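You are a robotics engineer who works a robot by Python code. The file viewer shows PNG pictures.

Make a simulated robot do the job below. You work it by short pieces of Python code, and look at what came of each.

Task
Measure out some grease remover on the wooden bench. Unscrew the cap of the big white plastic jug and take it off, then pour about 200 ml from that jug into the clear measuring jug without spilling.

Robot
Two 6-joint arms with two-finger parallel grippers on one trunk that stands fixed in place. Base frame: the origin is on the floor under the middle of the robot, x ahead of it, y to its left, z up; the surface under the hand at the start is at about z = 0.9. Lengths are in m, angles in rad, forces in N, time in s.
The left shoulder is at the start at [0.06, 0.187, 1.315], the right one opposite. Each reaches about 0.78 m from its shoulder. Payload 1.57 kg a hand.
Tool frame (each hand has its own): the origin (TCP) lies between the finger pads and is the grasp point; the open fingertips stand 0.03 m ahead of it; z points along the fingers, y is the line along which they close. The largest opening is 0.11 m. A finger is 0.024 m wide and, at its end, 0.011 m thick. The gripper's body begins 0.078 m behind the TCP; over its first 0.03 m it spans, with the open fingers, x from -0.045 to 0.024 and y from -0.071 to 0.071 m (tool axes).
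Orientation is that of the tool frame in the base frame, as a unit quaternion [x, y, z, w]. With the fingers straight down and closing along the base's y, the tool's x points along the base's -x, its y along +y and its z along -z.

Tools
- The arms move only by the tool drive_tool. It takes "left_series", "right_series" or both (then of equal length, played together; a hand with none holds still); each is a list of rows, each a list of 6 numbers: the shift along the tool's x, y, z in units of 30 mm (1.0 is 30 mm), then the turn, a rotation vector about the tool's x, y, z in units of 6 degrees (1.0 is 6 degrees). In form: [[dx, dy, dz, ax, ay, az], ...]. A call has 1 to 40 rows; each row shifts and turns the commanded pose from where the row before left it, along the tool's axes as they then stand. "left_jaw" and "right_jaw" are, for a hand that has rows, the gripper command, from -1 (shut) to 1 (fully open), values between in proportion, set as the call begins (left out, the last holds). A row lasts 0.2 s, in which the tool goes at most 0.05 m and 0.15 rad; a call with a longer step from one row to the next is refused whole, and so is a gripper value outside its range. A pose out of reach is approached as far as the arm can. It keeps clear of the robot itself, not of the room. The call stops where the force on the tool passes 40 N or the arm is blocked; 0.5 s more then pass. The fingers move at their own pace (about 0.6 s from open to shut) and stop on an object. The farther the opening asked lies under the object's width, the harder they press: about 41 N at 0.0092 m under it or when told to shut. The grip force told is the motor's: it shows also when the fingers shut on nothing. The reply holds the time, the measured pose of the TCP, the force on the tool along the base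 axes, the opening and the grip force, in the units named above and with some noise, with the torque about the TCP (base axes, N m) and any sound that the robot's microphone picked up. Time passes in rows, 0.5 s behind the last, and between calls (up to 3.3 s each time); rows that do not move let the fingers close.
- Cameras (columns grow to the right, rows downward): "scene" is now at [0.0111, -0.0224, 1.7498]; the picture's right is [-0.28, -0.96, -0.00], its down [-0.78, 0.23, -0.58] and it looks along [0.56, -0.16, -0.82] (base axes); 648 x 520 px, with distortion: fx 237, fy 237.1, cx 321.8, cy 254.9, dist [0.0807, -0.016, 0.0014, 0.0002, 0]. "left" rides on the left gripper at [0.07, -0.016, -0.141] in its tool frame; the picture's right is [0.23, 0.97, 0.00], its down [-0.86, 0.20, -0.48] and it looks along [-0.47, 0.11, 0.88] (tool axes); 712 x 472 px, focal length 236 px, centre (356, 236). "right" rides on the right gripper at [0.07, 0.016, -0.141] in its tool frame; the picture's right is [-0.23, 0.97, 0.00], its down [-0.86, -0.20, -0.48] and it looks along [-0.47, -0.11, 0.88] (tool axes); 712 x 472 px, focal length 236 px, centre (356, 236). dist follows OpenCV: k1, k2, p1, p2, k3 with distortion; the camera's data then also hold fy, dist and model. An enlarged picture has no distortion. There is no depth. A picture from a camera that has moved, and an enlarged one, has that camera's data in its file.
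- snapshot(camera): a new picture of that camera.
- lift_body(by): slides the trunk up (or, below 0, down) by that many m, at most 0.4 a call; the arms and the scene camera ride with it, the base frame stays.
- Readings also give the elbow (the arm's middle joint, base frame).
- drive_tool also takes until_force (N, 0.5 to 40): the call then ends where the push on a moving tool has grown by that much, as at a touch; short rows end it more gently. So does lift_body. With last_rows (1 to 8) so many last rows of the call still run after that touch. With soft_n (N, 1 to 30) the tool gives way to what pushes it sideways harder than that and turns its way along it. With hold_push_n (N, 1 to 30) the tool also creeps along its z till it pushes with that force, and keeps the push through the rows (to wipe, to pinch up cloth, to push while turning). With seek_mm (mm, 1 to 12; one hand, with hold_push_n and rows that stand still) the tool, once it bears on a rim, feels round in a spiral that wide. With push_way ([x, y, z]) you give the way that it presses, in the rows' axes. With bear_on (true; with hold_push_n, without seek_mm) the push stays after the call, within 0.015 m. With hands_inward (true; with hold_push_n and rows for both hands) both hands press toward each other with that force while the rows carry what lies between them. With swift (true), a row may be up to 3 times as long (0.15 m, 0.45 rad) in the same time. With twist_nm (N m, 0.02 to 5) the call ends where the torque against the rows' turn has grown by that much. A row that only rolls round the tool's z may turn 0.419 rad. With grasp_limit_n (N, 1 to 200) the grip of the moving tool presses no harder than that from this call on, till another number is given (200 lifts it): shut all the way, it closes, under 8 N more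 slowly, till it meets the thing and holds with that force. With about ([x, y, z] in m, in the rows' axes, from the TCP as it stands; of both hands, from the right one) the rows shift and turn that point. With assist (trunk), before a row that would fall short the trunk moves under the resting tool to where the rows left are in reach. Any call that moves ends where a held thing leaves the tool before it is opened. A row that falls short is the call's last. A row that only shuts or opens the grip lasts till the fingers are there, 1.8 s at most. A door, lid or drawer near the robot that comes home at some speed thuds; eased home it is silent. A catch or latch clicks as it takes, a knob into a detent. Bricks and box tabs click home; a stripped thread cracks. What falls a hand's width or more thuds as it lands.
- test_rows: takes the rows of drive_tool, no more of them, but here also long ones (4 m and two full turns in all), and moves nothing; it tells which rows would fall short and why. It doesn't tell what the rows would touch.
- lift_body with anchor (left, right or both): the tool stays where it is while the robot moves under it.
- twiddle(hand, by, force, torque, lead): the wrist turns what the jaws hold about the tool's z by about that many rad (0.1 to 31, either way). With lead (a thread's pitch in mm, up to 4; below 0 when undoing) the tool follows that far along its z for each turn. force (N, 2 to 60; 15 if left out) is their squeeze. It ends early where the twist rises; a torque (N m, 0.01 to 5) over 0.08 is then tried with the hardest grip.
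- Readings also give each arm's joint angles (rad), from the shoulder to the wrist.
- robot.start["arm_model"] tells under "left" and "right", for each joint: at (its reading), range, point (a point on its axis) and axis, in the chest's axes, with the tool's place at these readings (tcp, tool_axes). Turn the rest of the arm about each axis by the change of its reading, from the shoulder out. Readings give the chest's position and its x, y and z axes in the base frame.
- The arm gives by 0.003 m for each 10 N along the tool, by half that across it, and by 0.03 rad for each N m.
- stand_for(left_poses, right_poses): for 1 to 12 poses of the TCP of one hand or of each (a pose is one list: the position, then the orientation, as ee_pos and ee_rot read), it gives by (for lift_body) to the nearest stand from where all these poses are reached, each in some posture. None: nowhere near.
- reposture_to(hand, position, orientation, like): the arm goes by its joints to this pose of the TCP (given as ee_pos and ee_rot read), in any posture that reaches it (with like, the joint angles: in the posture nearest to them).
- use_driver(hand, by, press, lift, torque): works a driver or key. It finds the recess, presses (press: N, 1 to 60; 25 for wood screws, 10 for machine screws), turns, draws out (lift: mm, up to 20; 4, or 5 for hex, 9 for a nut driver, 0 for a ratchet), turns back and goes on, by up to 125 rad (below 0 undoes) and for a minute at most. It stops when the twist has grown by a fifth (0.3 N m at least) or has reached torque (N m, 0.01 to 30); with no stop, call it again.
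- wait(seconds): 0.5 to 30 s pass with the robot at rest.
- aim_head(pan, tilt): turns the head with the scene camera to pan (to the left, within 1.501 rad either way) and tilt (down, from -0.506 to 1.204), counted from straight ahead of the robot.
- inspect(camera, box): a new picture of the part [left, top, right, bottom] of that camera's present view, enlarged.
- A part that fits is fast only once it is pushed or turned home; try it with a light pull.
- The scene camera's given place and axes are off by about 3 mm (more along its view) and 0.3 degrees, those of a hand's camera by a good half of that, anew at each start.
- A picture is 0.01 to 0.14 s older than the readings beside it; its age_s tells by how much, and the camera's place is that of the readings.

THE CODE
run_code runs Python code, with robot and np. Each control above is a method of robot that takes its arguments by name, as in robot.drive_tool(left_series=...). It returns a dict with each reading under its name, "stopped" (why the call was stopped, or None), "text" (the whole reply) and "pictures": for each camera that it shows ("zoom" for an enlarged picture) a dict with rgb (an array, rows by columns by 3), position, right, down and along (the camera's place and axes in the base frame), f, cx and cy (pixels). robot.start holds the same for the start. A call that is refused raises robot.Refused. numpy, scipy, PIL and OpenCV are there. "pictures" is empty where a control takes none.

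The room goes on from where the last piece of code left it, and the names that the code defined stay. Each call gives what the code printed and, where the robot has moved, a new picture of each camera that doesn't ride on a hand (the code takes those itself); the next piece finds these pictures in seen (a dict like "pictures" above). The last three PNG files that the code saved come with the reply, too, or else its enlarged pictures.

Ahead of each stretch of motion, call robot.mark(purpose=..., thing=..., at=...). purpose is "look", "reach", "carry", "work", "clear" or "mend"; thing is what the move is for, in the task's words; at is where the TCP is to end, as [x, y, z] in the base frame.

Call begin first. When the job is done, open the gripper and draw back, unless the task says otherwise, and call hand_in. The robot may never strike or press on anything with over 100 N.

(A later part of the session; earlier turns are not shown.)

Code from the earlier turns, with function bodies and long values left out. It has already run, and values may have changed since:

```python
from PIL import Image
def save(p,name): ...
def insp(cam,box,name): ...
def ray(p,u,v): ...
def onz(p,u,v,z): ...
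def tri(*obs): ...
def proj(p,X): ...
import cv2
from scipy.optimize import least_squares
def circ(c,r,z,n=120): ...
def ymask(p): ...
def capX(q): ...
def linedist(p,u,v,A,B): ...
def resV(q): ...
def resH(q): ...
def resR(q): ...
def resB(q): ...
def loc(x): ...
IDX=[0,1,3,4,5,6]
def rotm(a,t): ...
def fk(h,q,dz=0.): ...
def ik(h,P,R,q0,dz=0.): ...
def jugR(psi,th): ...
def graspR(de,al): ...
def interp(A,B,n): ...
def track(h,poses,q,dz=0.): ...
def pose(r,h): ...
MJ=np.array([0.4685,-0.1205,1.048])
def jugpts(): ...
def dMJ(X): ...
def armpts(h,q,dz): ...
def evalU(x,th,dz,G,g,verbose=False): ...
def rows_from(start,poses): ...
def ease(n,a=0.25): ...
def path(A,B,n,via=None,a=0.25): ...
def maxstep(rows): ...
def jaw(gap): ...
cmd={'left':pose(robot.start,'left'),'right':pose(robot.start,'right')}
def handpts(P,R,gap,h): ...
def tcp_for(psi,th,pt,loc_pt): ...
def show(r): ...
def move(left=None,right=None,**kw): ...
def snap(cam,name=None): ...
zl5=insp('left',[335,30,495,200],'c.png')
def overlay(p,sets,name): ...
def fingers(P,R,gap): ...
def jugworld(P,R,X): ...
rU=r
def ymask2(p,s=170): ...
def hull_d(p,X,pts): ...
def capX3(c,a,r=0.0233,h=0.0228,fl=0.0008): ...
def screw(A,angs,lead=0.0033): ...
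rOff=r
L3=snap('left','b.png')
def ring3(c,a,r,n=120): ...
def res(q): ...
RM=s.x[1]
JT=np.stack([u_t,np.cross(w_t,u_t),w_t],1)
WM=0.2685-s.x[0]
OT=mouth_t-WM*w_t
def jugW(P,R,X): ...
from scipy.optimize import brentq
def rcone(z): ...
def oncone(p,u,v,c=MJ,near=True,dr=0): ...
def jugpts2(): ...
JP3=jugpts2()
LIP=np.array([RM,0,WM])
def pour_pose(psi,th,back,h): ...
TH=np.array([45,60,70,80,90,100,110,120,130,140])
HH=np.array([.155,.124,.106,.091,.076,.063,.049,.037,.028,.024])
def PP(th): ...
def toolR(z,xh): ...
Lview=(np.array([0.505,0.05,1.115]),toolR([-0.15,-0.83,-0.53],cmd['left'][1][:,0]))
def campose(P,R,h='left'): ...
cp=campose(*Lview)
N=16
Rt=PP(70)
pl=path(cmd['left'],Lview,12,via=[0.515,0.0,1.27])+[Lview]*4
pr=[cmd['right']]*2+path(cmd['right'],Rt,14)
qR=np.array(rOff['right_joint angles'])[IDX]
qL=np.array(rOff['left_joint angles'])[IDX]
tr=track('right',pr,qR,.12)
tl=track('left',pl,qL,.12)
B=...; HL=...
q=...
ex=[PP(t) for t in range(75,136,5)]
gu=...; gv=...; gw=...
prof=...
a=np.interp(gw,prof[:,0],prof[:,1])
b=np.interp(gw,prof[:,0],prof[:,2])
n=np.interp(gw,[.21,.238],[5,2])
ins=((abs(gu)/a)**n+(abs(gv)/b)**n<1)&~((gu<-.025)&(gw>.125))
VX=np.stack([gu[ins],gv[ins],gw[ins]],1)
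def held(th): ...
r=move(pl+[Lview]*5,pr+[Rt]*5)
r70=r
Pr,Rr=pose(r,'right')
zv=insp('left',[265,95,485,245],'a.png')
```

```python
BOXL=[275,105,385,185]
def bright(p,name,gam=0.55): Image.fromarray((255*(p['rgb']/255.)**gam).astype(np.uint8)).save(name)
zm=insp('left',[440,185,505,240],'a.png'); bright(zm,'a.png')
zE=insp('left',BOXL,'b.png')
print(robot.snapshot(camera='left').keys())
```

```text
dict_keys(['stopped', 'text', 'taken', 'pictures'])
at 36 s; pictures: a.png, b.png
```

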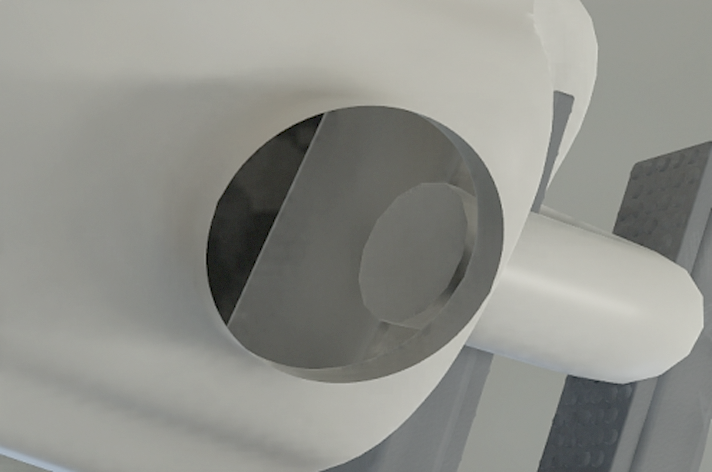

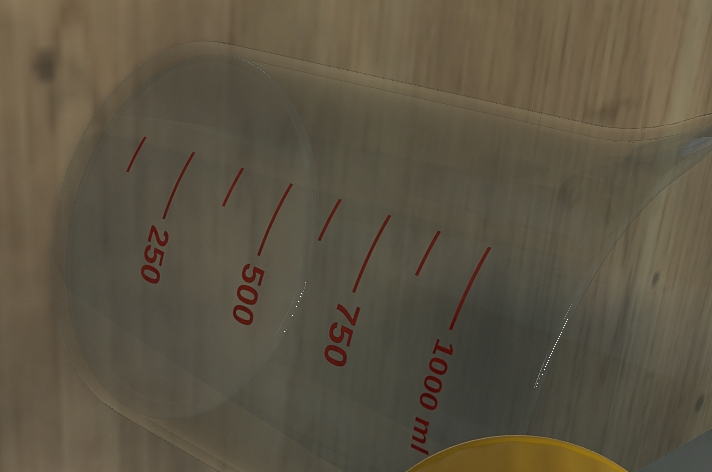

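```python
th=70.;log=[]
def tilt(to,n,hold=0):
    global th
    ps=[PP(th+(to-th)*t) for t in ease(n)]; r=move(right=ps+[ps[-1]]*hold); th=to
    P,R=pose(r,'right'); real=np.degrees(np.arccos((R@JT)[2,2]))
    print('t',r['t'],'th',th,'real %.1f'%real,'stop',r['stopped'],'F',r['right_force'],r.get('right_mean force'),'T',r['right_ft_torque'],[l for l in r['text'].split('\n') if 'sound' in l or 'hear' in l or 'mic' in l])
    log.append(r); return r
def look():
    a=insp('left',[275,105,485,245],'a.png'); bright(a,'a.png',0.7); b=insp('right',[0,80,330,300],'b.png'); return a,b
robot.mark(purpose='work',thing='pour from the big white plastic jug into the clear measuring jug',at=[float(v) for v in PP(105)[0]])
r=tilt(81,7); a,b=look()
```

```text
t 38.1 th 81 real 81.0 stop None F [-0.3, 0.6, -8.8] None T [0.51, -0.17, 0.01] []
at 38 s; pictures: scene, a.png, b.png
```

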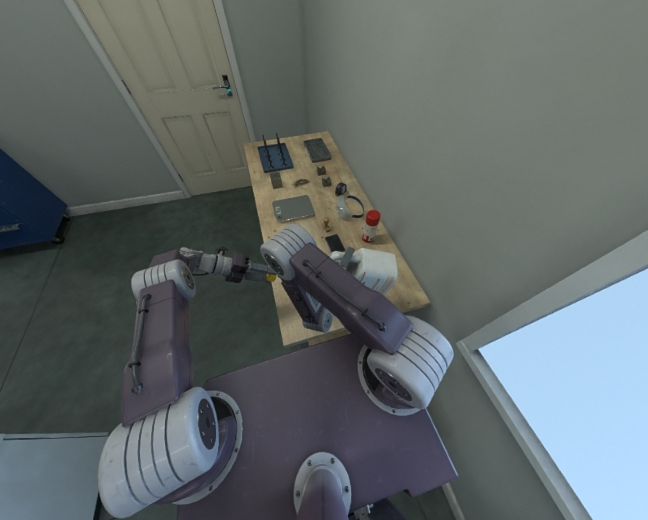

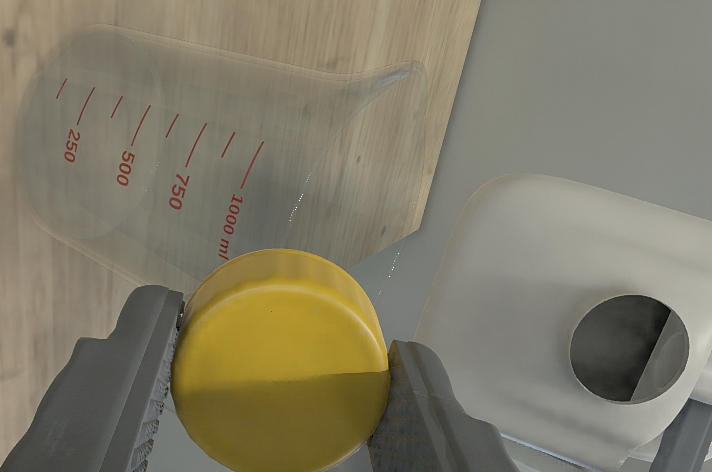

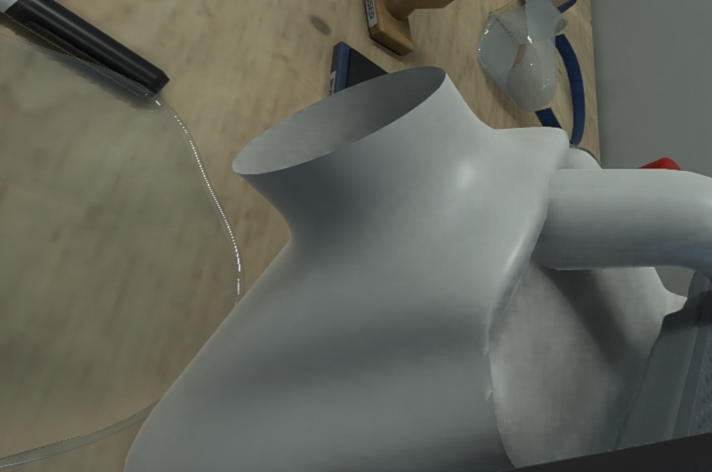

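```python
r=tilt(92,9,hold=6); a,b=look(); zm=insp('left',[425,180,490,235],'c.png'); bright(zm,'c.png')
```

```text
t 41.2 th 92 real 92.2 stop None F [-1.1, -1.4, -9.1] [0.11, -0.24, -9.27] T [0.52, -0.24, -0.02] []
at 41 s; pictures: scene, a.png, b.png, c.png
```

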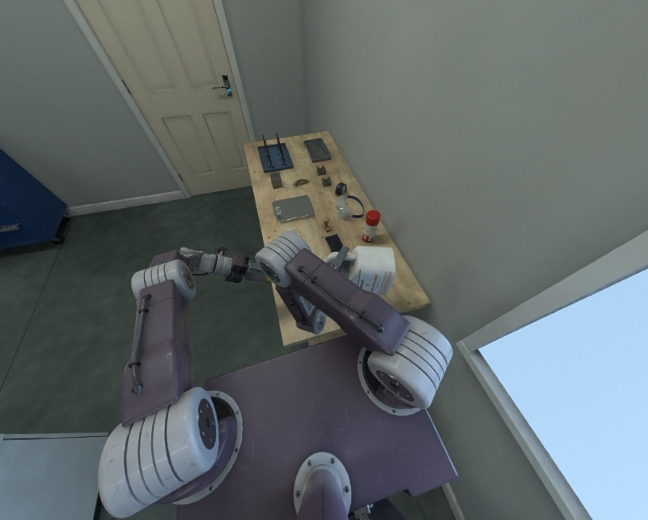

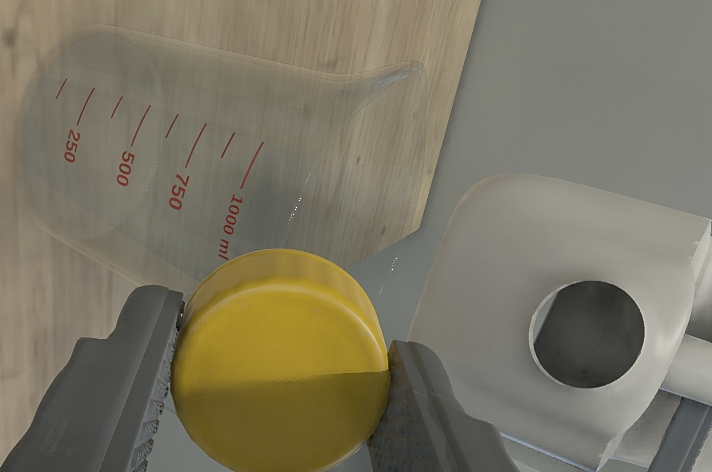

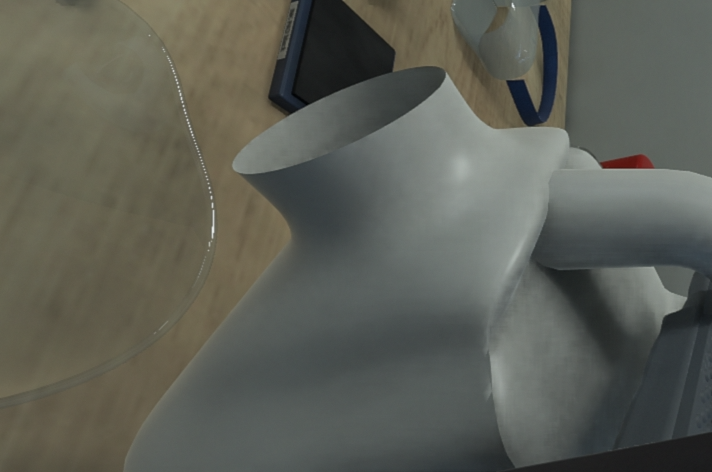

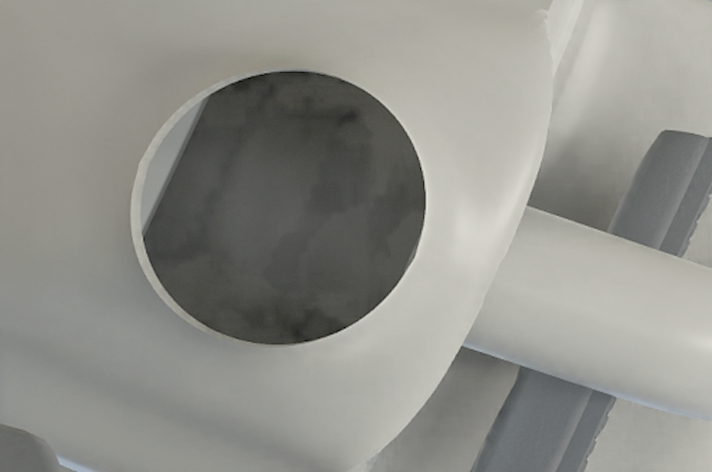

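```python
def inner(p,u,v,r,w=0.004):
    P,R=pose(r,'right'); O=jugW(P,R,[0,0,0])[0]; Rj=R@JT; o,d=ray(p,u,v); t=(w-(o-O)@Rj[:,2])/(d@Rj[:,2]); x=o+t*d; return x,Rj.T@(x-O),jugW(P,R,LIP)[0]
for uv in [(207,97),(143,237),(200,100),(141,225),(420,245)]: print(inner(zm,*uv,r))
P,R=pose(r,'right'); zz=np.sort(jugW(P,R,VX)[:,2]); print([(v,round(zz[int(v/.008)],4)) for v in(600,700,800,900)])
```

```text
(array([ 0.3785, -0.3728,  1.0909]), array([ 0.0606, -0.01  ,  0.004 ]), array([ 0.462 , -0.1381,  1.1208]))
(array([ 0.3411, -0.3577,  1.0916]), array([0.0599, 0.0304, 0.004 ]), array([ 0.462 , -0.1381,  1.1208]))
(array([ 0.3772, -0.3723,  1.0896]), array([ 0.062 , -0.0086,  0.004 ]), array([ 0.462 , -0.1381,  1.1208]))
(array([ 0.3436, -0.3588,  1.0897]), array([0.0618, 0.0276, 0.004 ]), array([ 0.462 , -0.1381,  1.1208]))
(array([ 0.3654, -0.3648,  1.1562]), array([-0.0048,  0.0049,  0.004 ]), array([ 0.462 , -0.1381,  1.1208]))
[(600, np.float64(1.0905)), (700, np.float64(1.0944)), (800, np.float64(1.0984)), (900, np.float64(1.1023))]
at 41 s; pictures: none, as the robot has not moved
```

```python
r=tilt(97,6); a,b=look(); zm=insp('left',[420,175,485,230],'c.png'); bright(zm,'c.png')
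```

```text
t 42.6 th 97 real 96.7 stop None F [0.5, 0.2, -8.6] None T [0.5, -0.25, 0.0] []
at 43 s; pictures: scene, a.png, b.png, c.png
```

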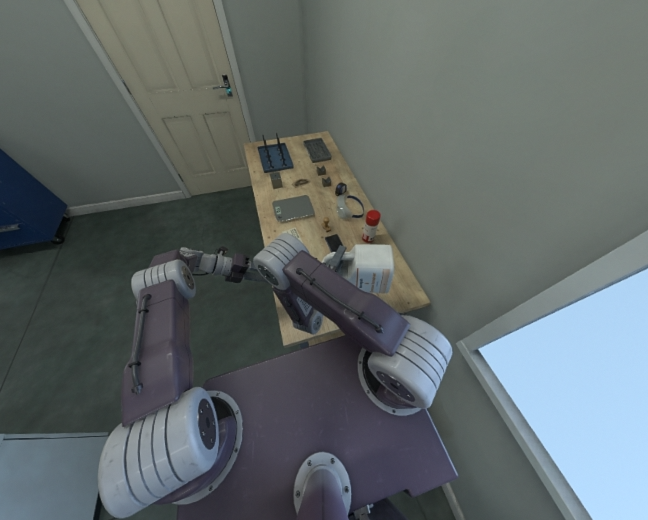

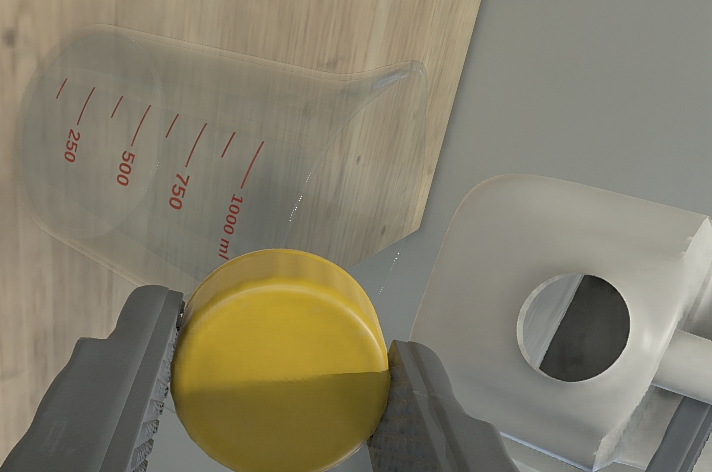

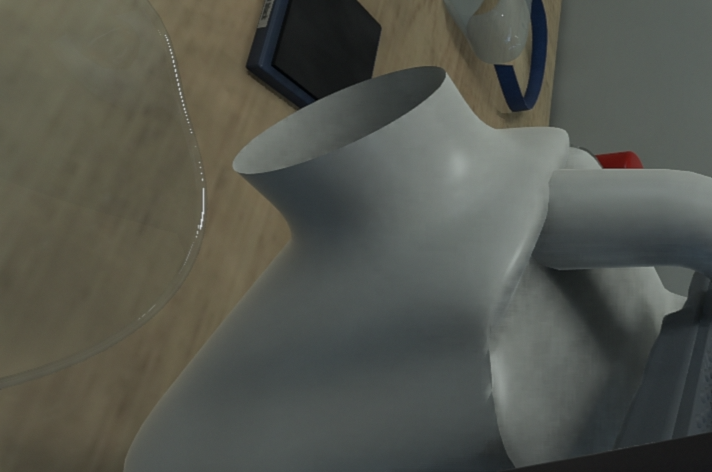

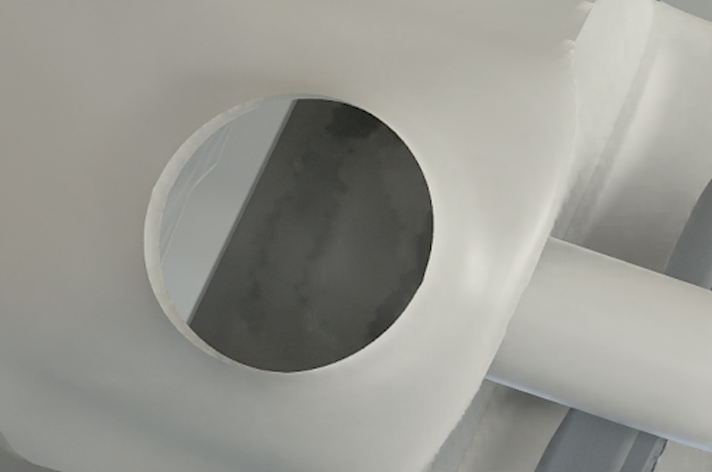

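```python
def inner_u(p,u,v,r,uu=0.085):
    P,R=pose(r,'right'); O=jugW(P,R,[0,0,0])[0]; Rj=R@JT; o,d=ray(p,u,v); t=(uu-(o-O)@Rj[:,0])/(d@Rj[:,0]); x=o+t*d; return x,Rj.T@(x-O),jugW(P,R,LIP)[0]
for uv in [(215,163),(190,195),(167,255)]: print(inner_u(zm,*uv,r))
r=tilt(100,5,hold=1); a,b=look(); zm=insp('left',[420,175,485,230],'c.png'); bright(zm,'c.png')
```

```text
(array([ 0.3658, -0.38  ,  1.0834]), array([ 0.085 , -0.0047, -0.0028]), array([ 0.4597, -0.1373,  1.1169]))
(array([ 0.3597, -0.368 ,  1.0823]), array([0.085 , 0.0055, 0.006 ]), array([ 0.4597, -0.1373,  1.1169]))
(array([ 0.3418, -0.3656,  1.0829]), array([0.085 , 0.0229, 0.0014]), array([ 0.4597, -0.1373,  1.1169]))
t 44.8 th 100 real 100.1 stop None F [0.4, -0.6, -9.1] None T [0.52, -0.27, 0.02] []
at 46 s; pictures: scene, a.png, b.png, c.png
```

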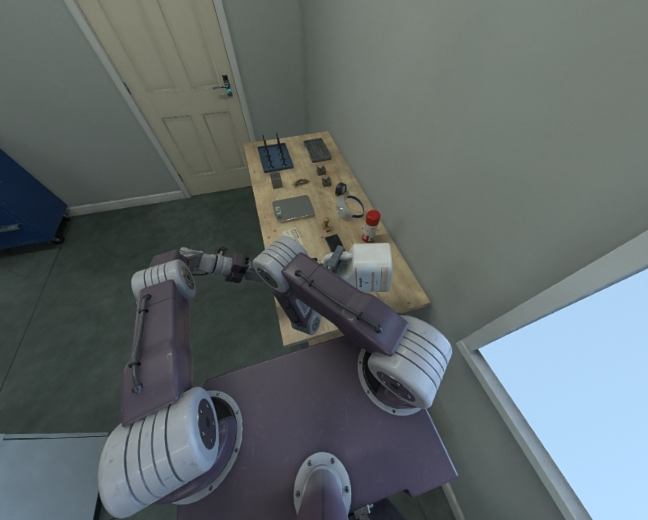

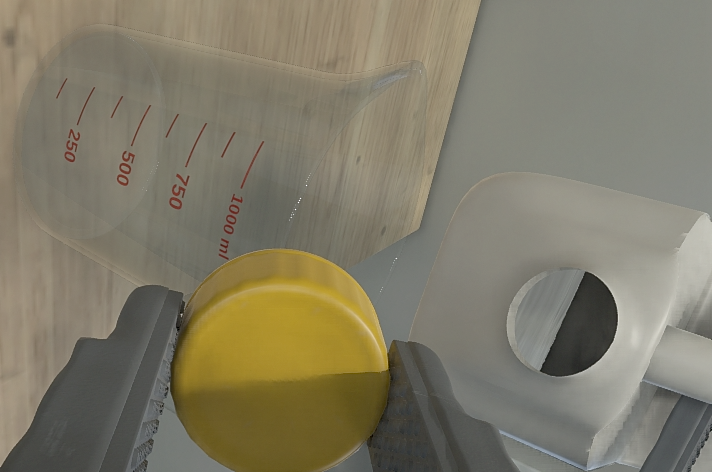

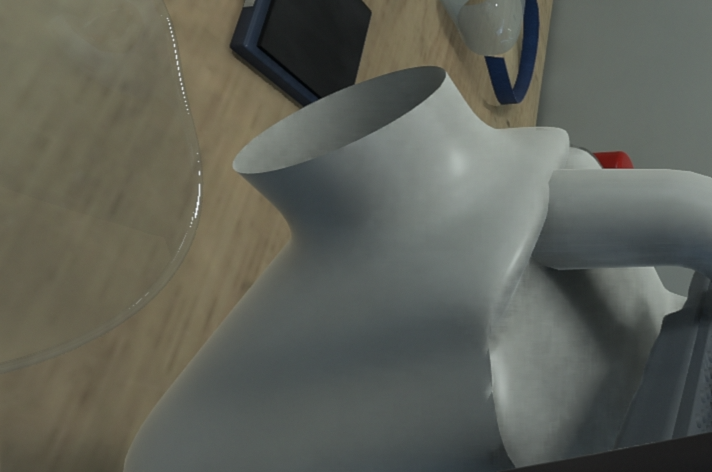

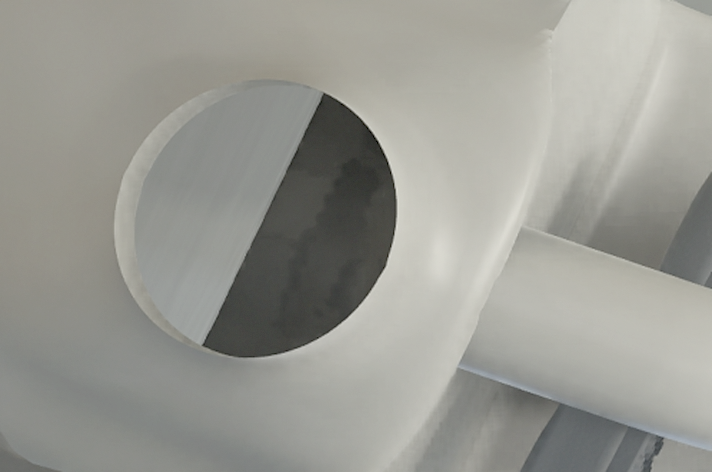

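```python
zE=insp('left',BOXL,'x.png')
def look2():
    a=insp('left',[275,105,485,245],'a.png'); bright(a,'a.png',0.7)
    b=insp('right',[0,80,330,300],'b.png')
    c=insp('left',BOXL,'c.png'); im=np.clip((c['rgb'].astype(float)-30)*1.9,0,255).astype(np.uint8); Image.fromarray(im).save('c.png')
    return a,b,c
r=tilt(102,4,hold=1); a,b,c=look2()
```

```text
t 46.8 th 102 real 102.1 stop None F [0.9, -0.7, -9.8] None T [0.51, -0.22, -0.02] []
at 47 s; pictures: scene, a.png, b.png, c.png
```

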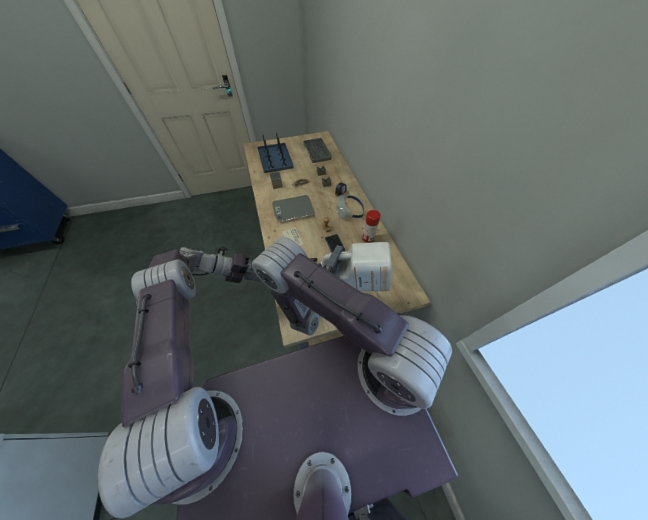

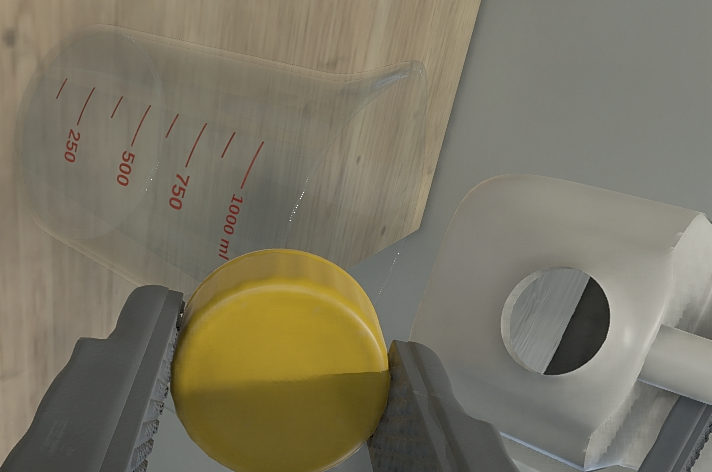

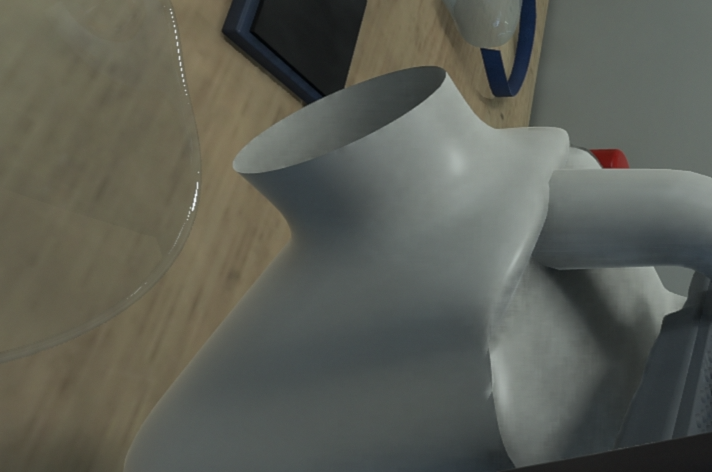

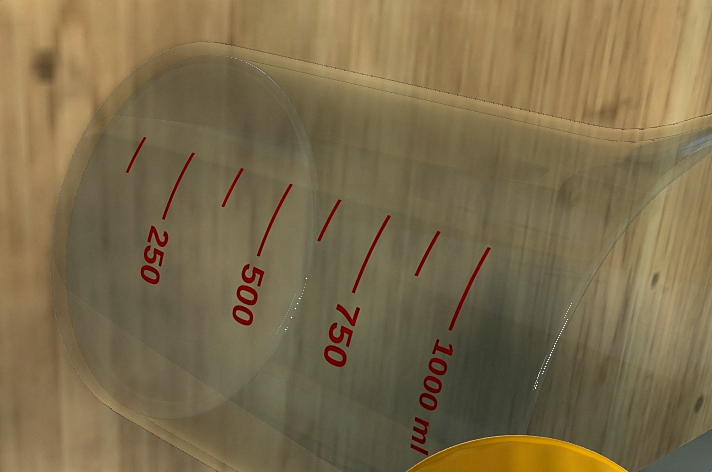

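```python
def enh(p,name,k=5):
    g_=p['rgb'].astype(np.float32); d=cv2.GaussianBlur(g_,(0,0),0.8)-cv2.GaussianBlur(g_,(0,0),25); Image.fromarray(np.clip(128+k*d,0,255).astype(np.uint8)).save(name)
c=insp('left',BOXL,'x.png'); enh(zE,'a.png',8); enh(c,'b.png',8)
zm=insp('left',[380,165,470,230],'c.png'); enh(zm,'c.png',4)
```

```text
at 47 s; pictures: a.png, b.png, c.png
```

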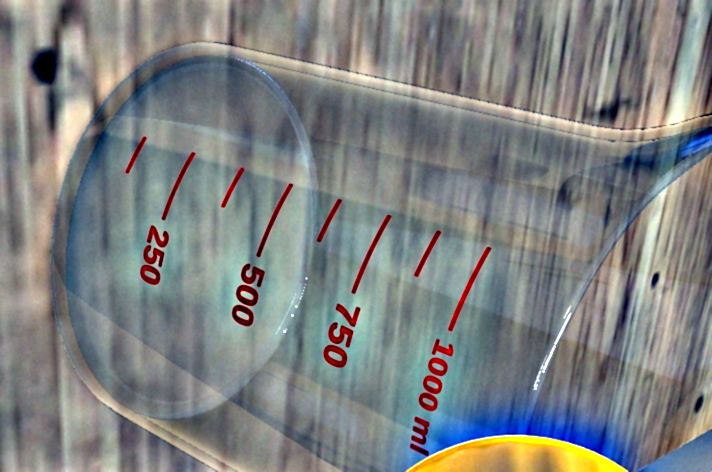

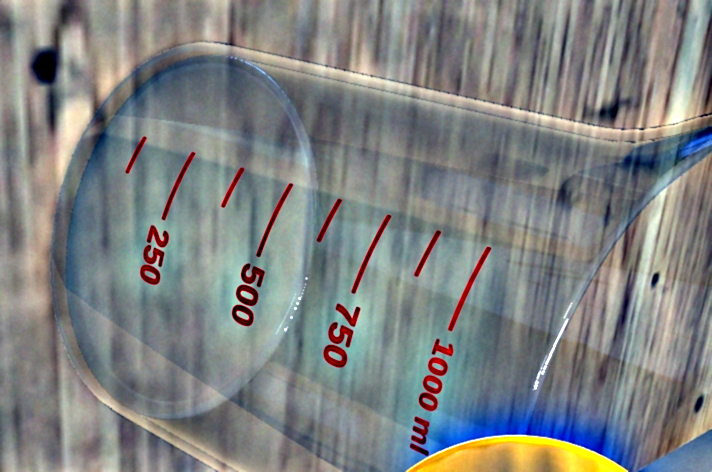

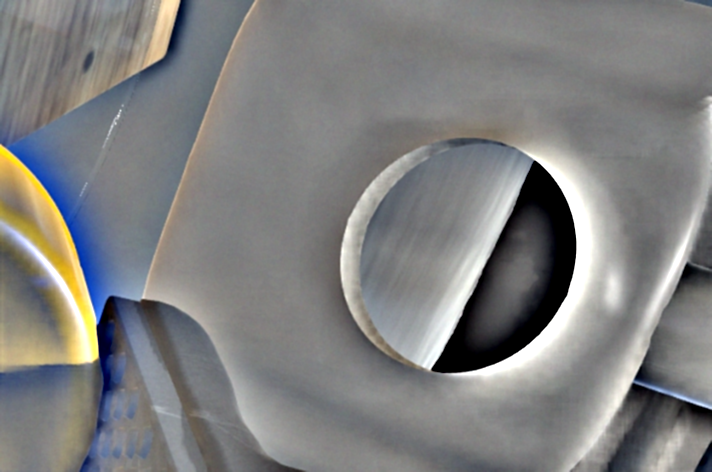

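```python
def look3():
    a=insp('left',[275,105,485,245],'x.png'); b=insp('right',[0,80,330,300],'x.png'); c=insp('left',BOXL,'x.png')
    bright(a,'a.png',0.7); save(b,'b.png'); enh(c,'c.png',6); return a,b,c
r=tilt(104,4,hold=3); a,b,c=look3()
```

```text
t 48.9 th 104 real 104.0 stop None F [-0.2, 0.1, -8.9] [0.45, 0.19, -8.86] T [0.54, -0.22, 0.02] []
at 49 s; pictures: scene, a.png, b.png, c.png
```

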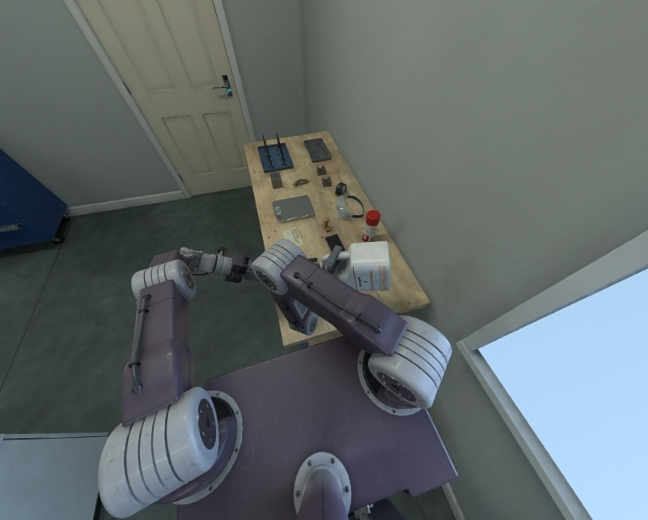

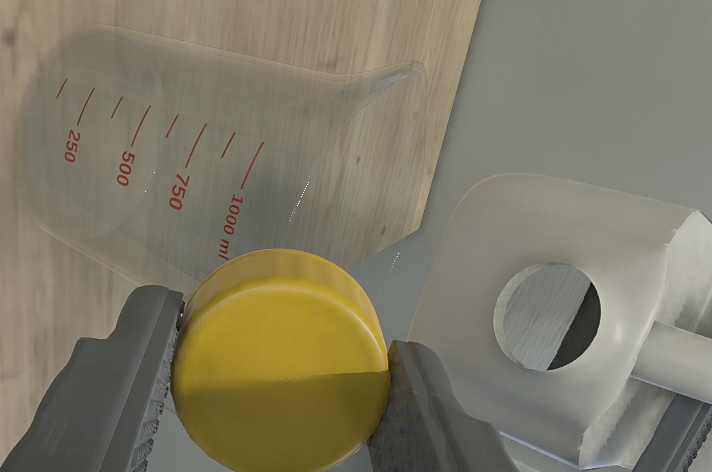

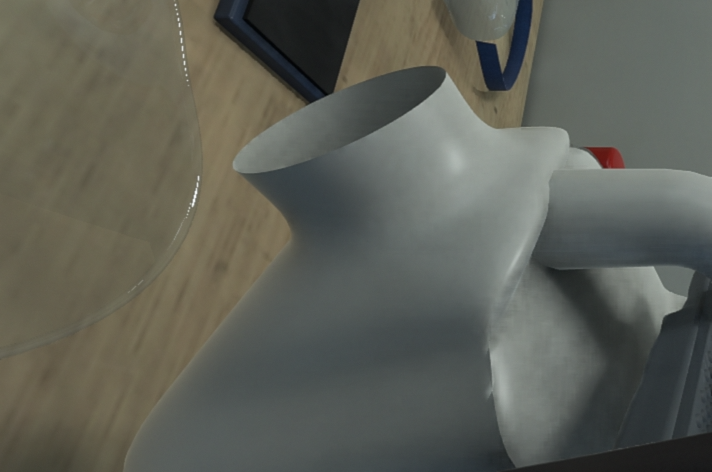

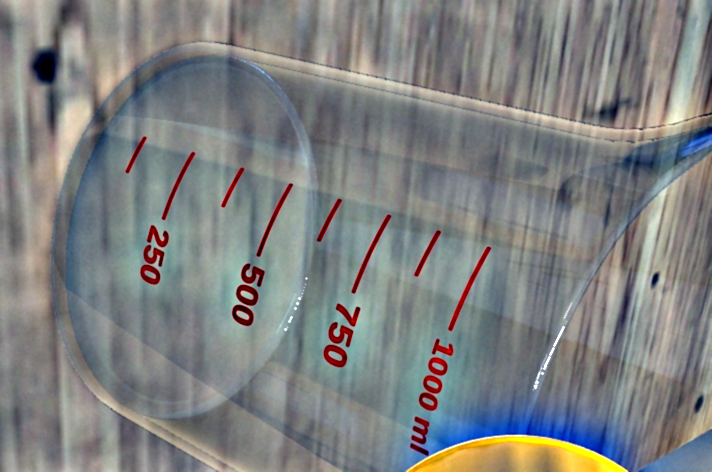

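```python
obs=[rU,rOff,r70]+log
for V in (300,400,500,600,750):
    M=9.25/9.81; Aa=[];bb=[]
    for rr_ in obs:
        P,R=pose(rr_,'right'); X=jugW(P,R,VX[::7]); i=np.argsort(X[:,2])[:int(V/.056)]; cl_=X[i].mean(0)-P
        vv=(R@JT)[:,1]; T=np.array(rr_['right_ft_torque'])@vv
        tl_=np.cross(cl_,[0,0,-9.81*V/1000])@vv; o=jugW(P,R,[0,0,0])[0]-P; F=np.array([0,0,-9.81*(M-V/1000)])
        Aa.append(np.cross((R@JT)[:,2],F)@vv); bb.append(T-tl_-np.cross(o,F)@vv)
    Aa=np.array(Aa);bb=np.array(bb);w=Aa@bb/(Aa@Aa); print(V,'jug com w %.3f'%w,np.round(bb-Aa*w,2))
```

```text
300 jug com w 0.104 [-0.   -0.07 -0.04  0.01  0.01  0.03  0.    0.03  0.01]
400 jug com w 0.105 [ 0.01 -0.06 -0.02  0.01  0.01  0.02 -0.    0.02 -0.  ]
500 jug com w 0.105 [ 0.02 -0.05 -0.02  0.01  0.01  0.02 -0.01  0.02 -0.01]
600 jug com w 0.106 [ 0.03 -0.04 -0.02 -0.    0.01  0.02 -0.01  0.02 -0.02]
750 jug com w 0.109 [ 0.05 -0.02 -0.03 -0.01  0.    0.02 -0.01  0.02 -0.02]
at 49 s; pictures: none, as the robot has not moved
```

```python
r=tilt(106,4,hold=3); a,b,c=look3()
```

```text
t 50.9 th 106 real 106.0 stop None F [-0.2, 0.6, -9.0] [-0.14, 0.18, -9.18] T [0.5, -0.26, 0.01] []
at 51 s; pictures: scene, a.png, b.png, c.png
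```

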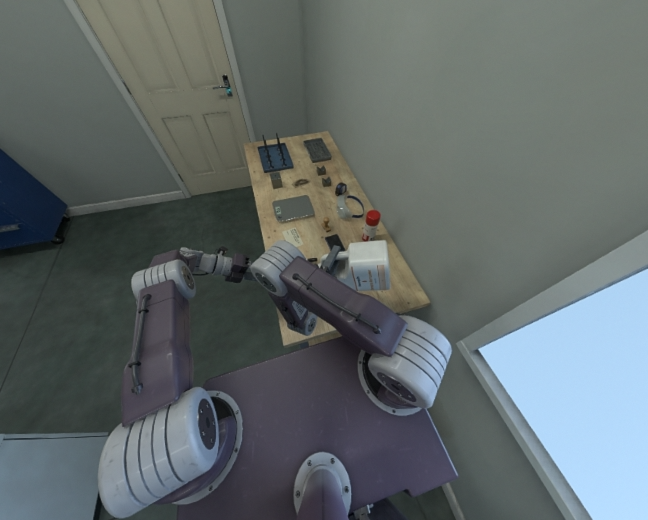

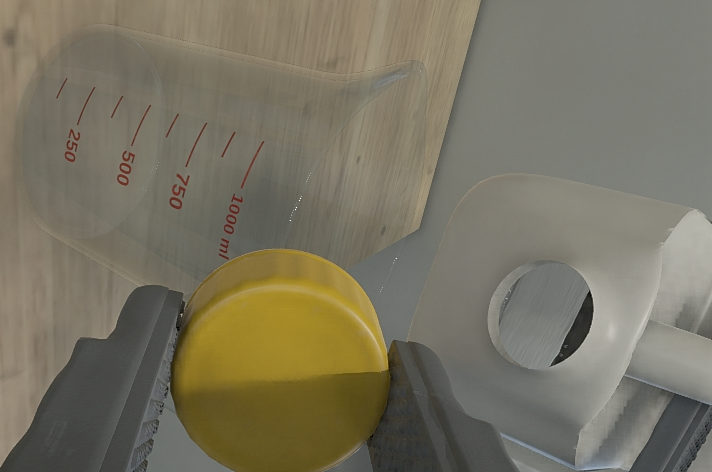

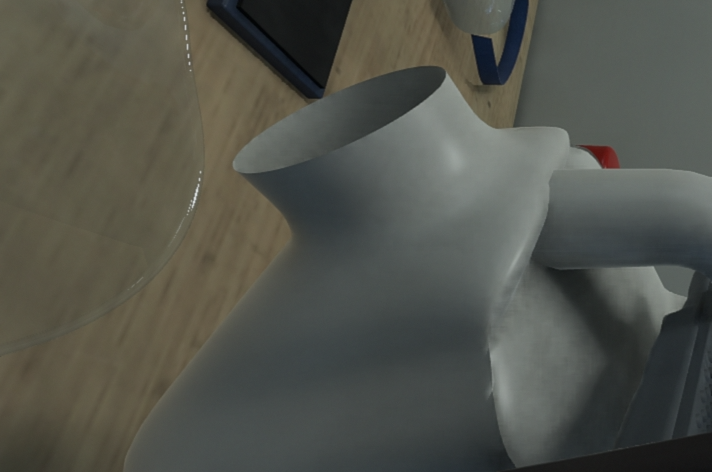

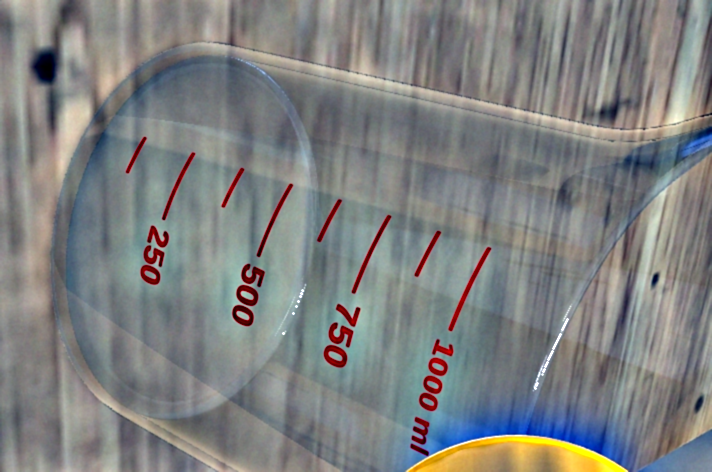

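```python
zm=insp('left',[410,172,470,227],'a.png'); bright(zm,'a.png'); enh(zm,'b.png',5)
```

```text
at 51 s; pictures: a.png, b.png
```

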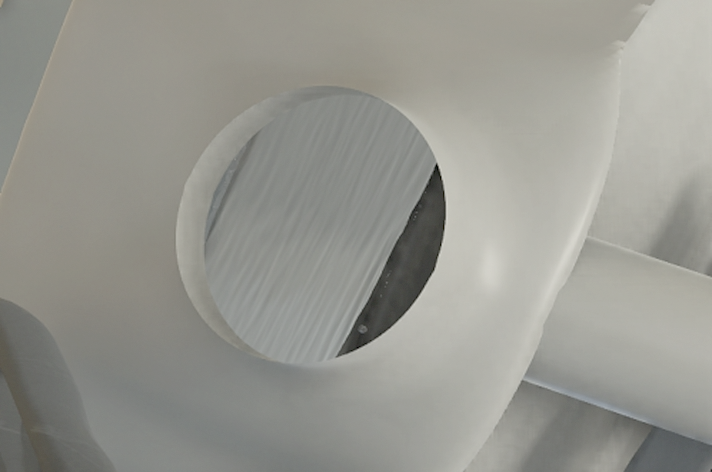

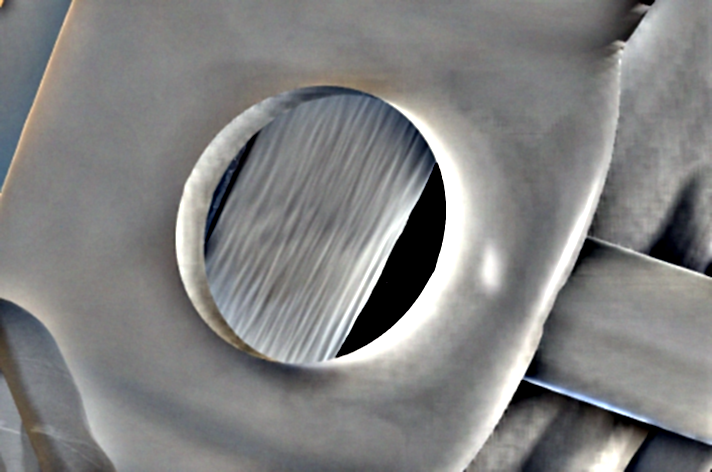

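```python
zE=c
r=tilt(108,4,hold=3); a,b,c=look3()
```

```text
t 52.8 th 108 real 107.9 stop None F [0.7, 0.5, -8.7] [0.09, 0.07, -8.97] T [0.5, -0.29, -0.01] []
at 53 s; pictures: scene, a.png, b.png, c.png
```

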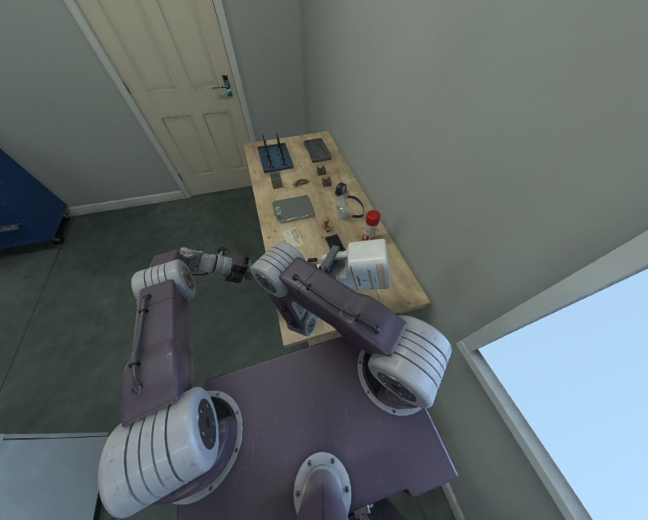

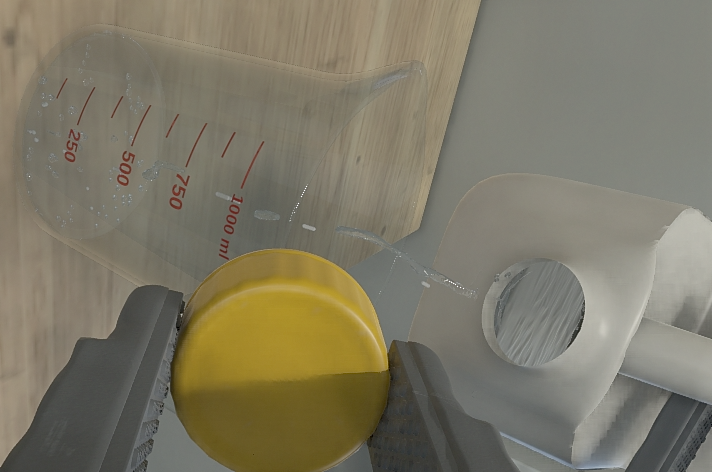

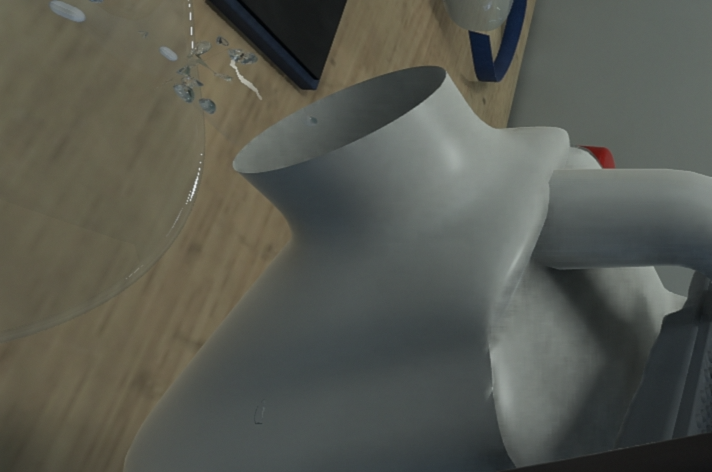

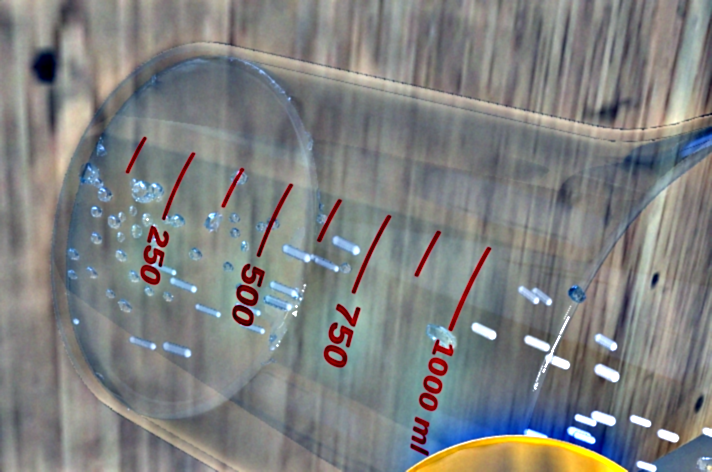

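```python
uh=jugR(68,0)[:,0]; vh=jugR(68,0)[:,1]
def onplane(p,u,v):
    o,d=ray(p,u,v); x=o+d*((MJ-o)@vh)/(d@vh); return round((x-MJ)@uh,4),round(x[2],4)
for uv in [(67,11),(168,53),(185,92),(240,75),(262,97),(245,152)]: print(uv,onplane(b,*uv))
a=insp('left',[265,85,485,245],'x.png'); bright(a,'a.png',0.7); b=insp('right',[0,0,330,300],'b.png'); c=insp('left',BOXL,'x.png'); enh(c,'c.png',6)
print(robot.snapshot(camera='left')['text'])
```

```text
(67, 11) (np.float64(0.0033), np.float64(1.0812))
(168, 53) (np.float64(-0.0028), np.float64(1.0933))
(185, 92) (np.float64(-0.01), np.float64(1.0911))
(240, 75) (np.float64(-0.0061), np.float64(1.1038))
(262, 97) (np.float64(-0.0102), np.float64(1.1052))
(245, 152) (np.float64(-0.0224), np.float64(1.0942))
taken
at 58 s; pictures: b.png, x.png, c.png
```

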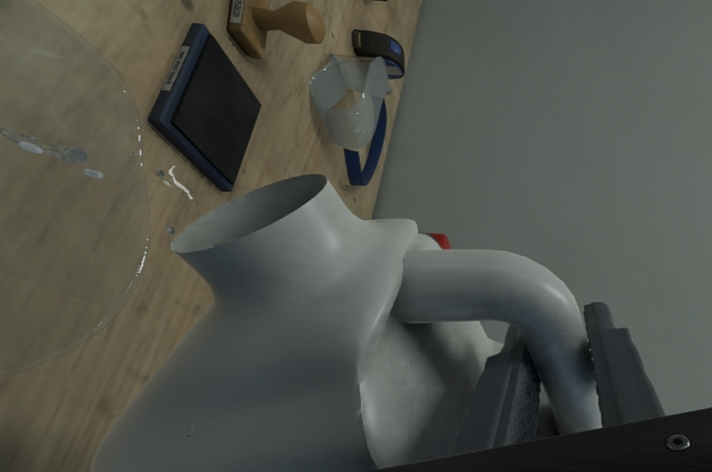

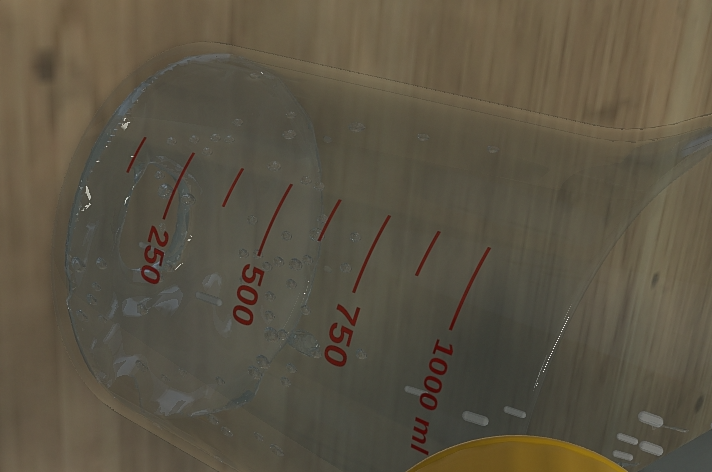

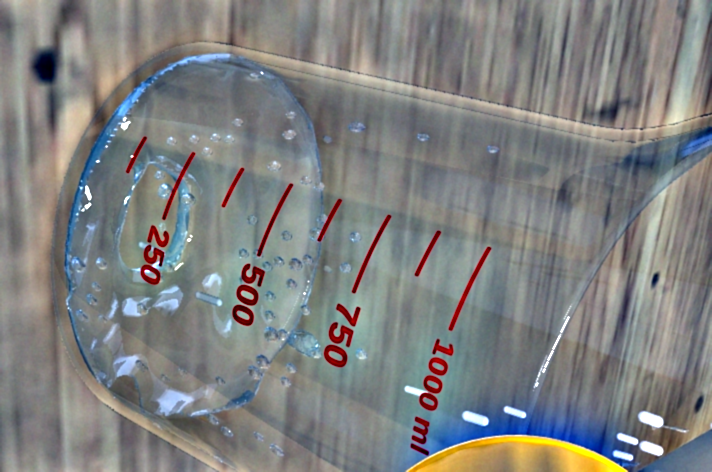

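```python
def look4():
    a=insp('left',[275,105,485,245],'a.png'); bright(a,'a.png',0.7); c=insp('left',BOXL,'b.png'); enh(c,'c.png',6); return a,c
r=tilt(110,5,hold=6); a,c=look4()
```

```text
t 63.2 th 110 real 110.0 stop None F [-1.2, 0.1, -8.5] [0.31, -0.07, -8.62] T [0.51, -0.21, 0.02] []
at 64 s; pictures: scene, a.png, b.png, c.png
```

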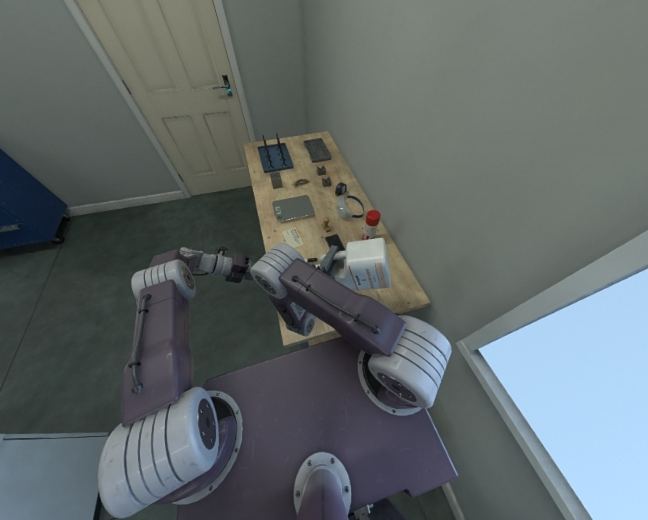

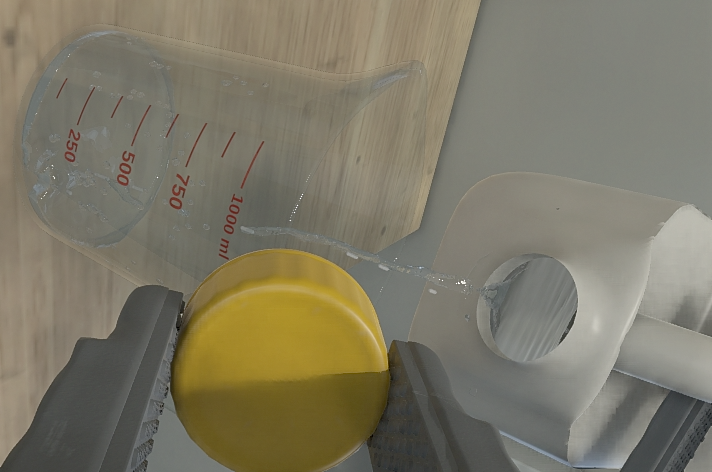

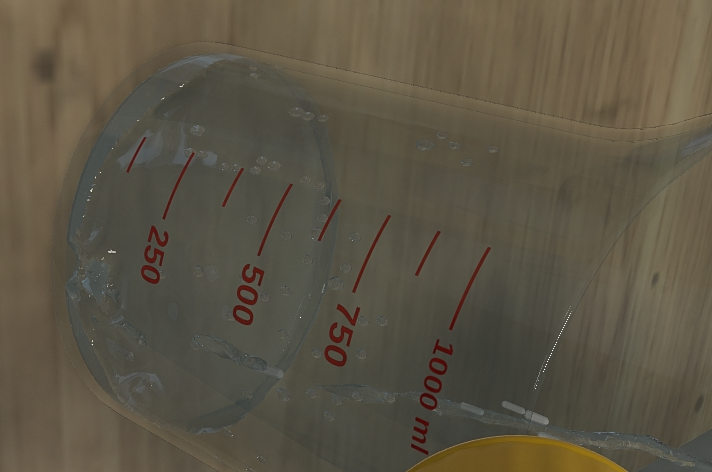

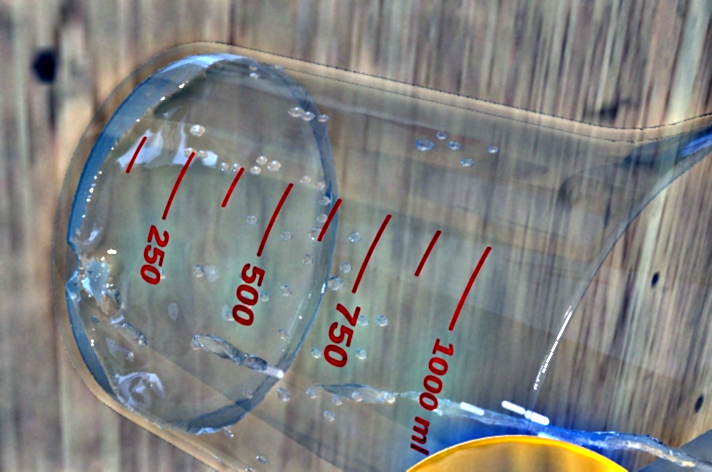

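```python
def PP(th): return pour_pose(68,th,np.interp(th,[110,111.5],[0.02,0.026]),np.interp(th,TH,HH))
camE={k:v for k,v in zE.items()}
fl=np.array([(66,250),(76,165),(105,108),(160,67),(215,56),(270,78),(305,135),(318,210),(303,295),(262,368),(215,405),(170,416),(120,398),(82,338)])
s=least_squares(lambda q: hull_d(camE,circ(q,q[2],0.907),fl),[.468,-.12,.047]); FL=s.x; print(FL,np.std(s.fun))
SL=0.062
def lev(ml): return brentq(lambda h: np.pi*h*(FL[2]**2+FL[2]*SL*h+(SL*h)**2/3)*1e6-ml,0,0.2)
def levring(ml,n=70,dr=0): h=lev(ml); return circ(FL,FL[2]+SL*h+dr,0.907+h,n)
def look5():
    c=insp('left',BOXL,'a.png'); enh(c,'b.png',6); q=dict(camE); q['rgb']=np.array(Image.open('b.png'))
    overlay(q,[(levring(125),(0,255,0)),(levring(200),(255,255,0)),(levring(250),(255,0,255))],'c.png'); return c
r=tilt(111.5,4,hold=3); c=look5()
```

```text
[ 0.4677 -0.1177  0.0478] 4.23341989791006
t 68.4 th 111.5 real 111.6 stop None F [1.3, 0.6, -8.1] [-0.19, -0.15, -7.78] T [0.44, -0.23, -0.03] []
at 68 s; pictures: scene, a.png, b.png, c.png
```

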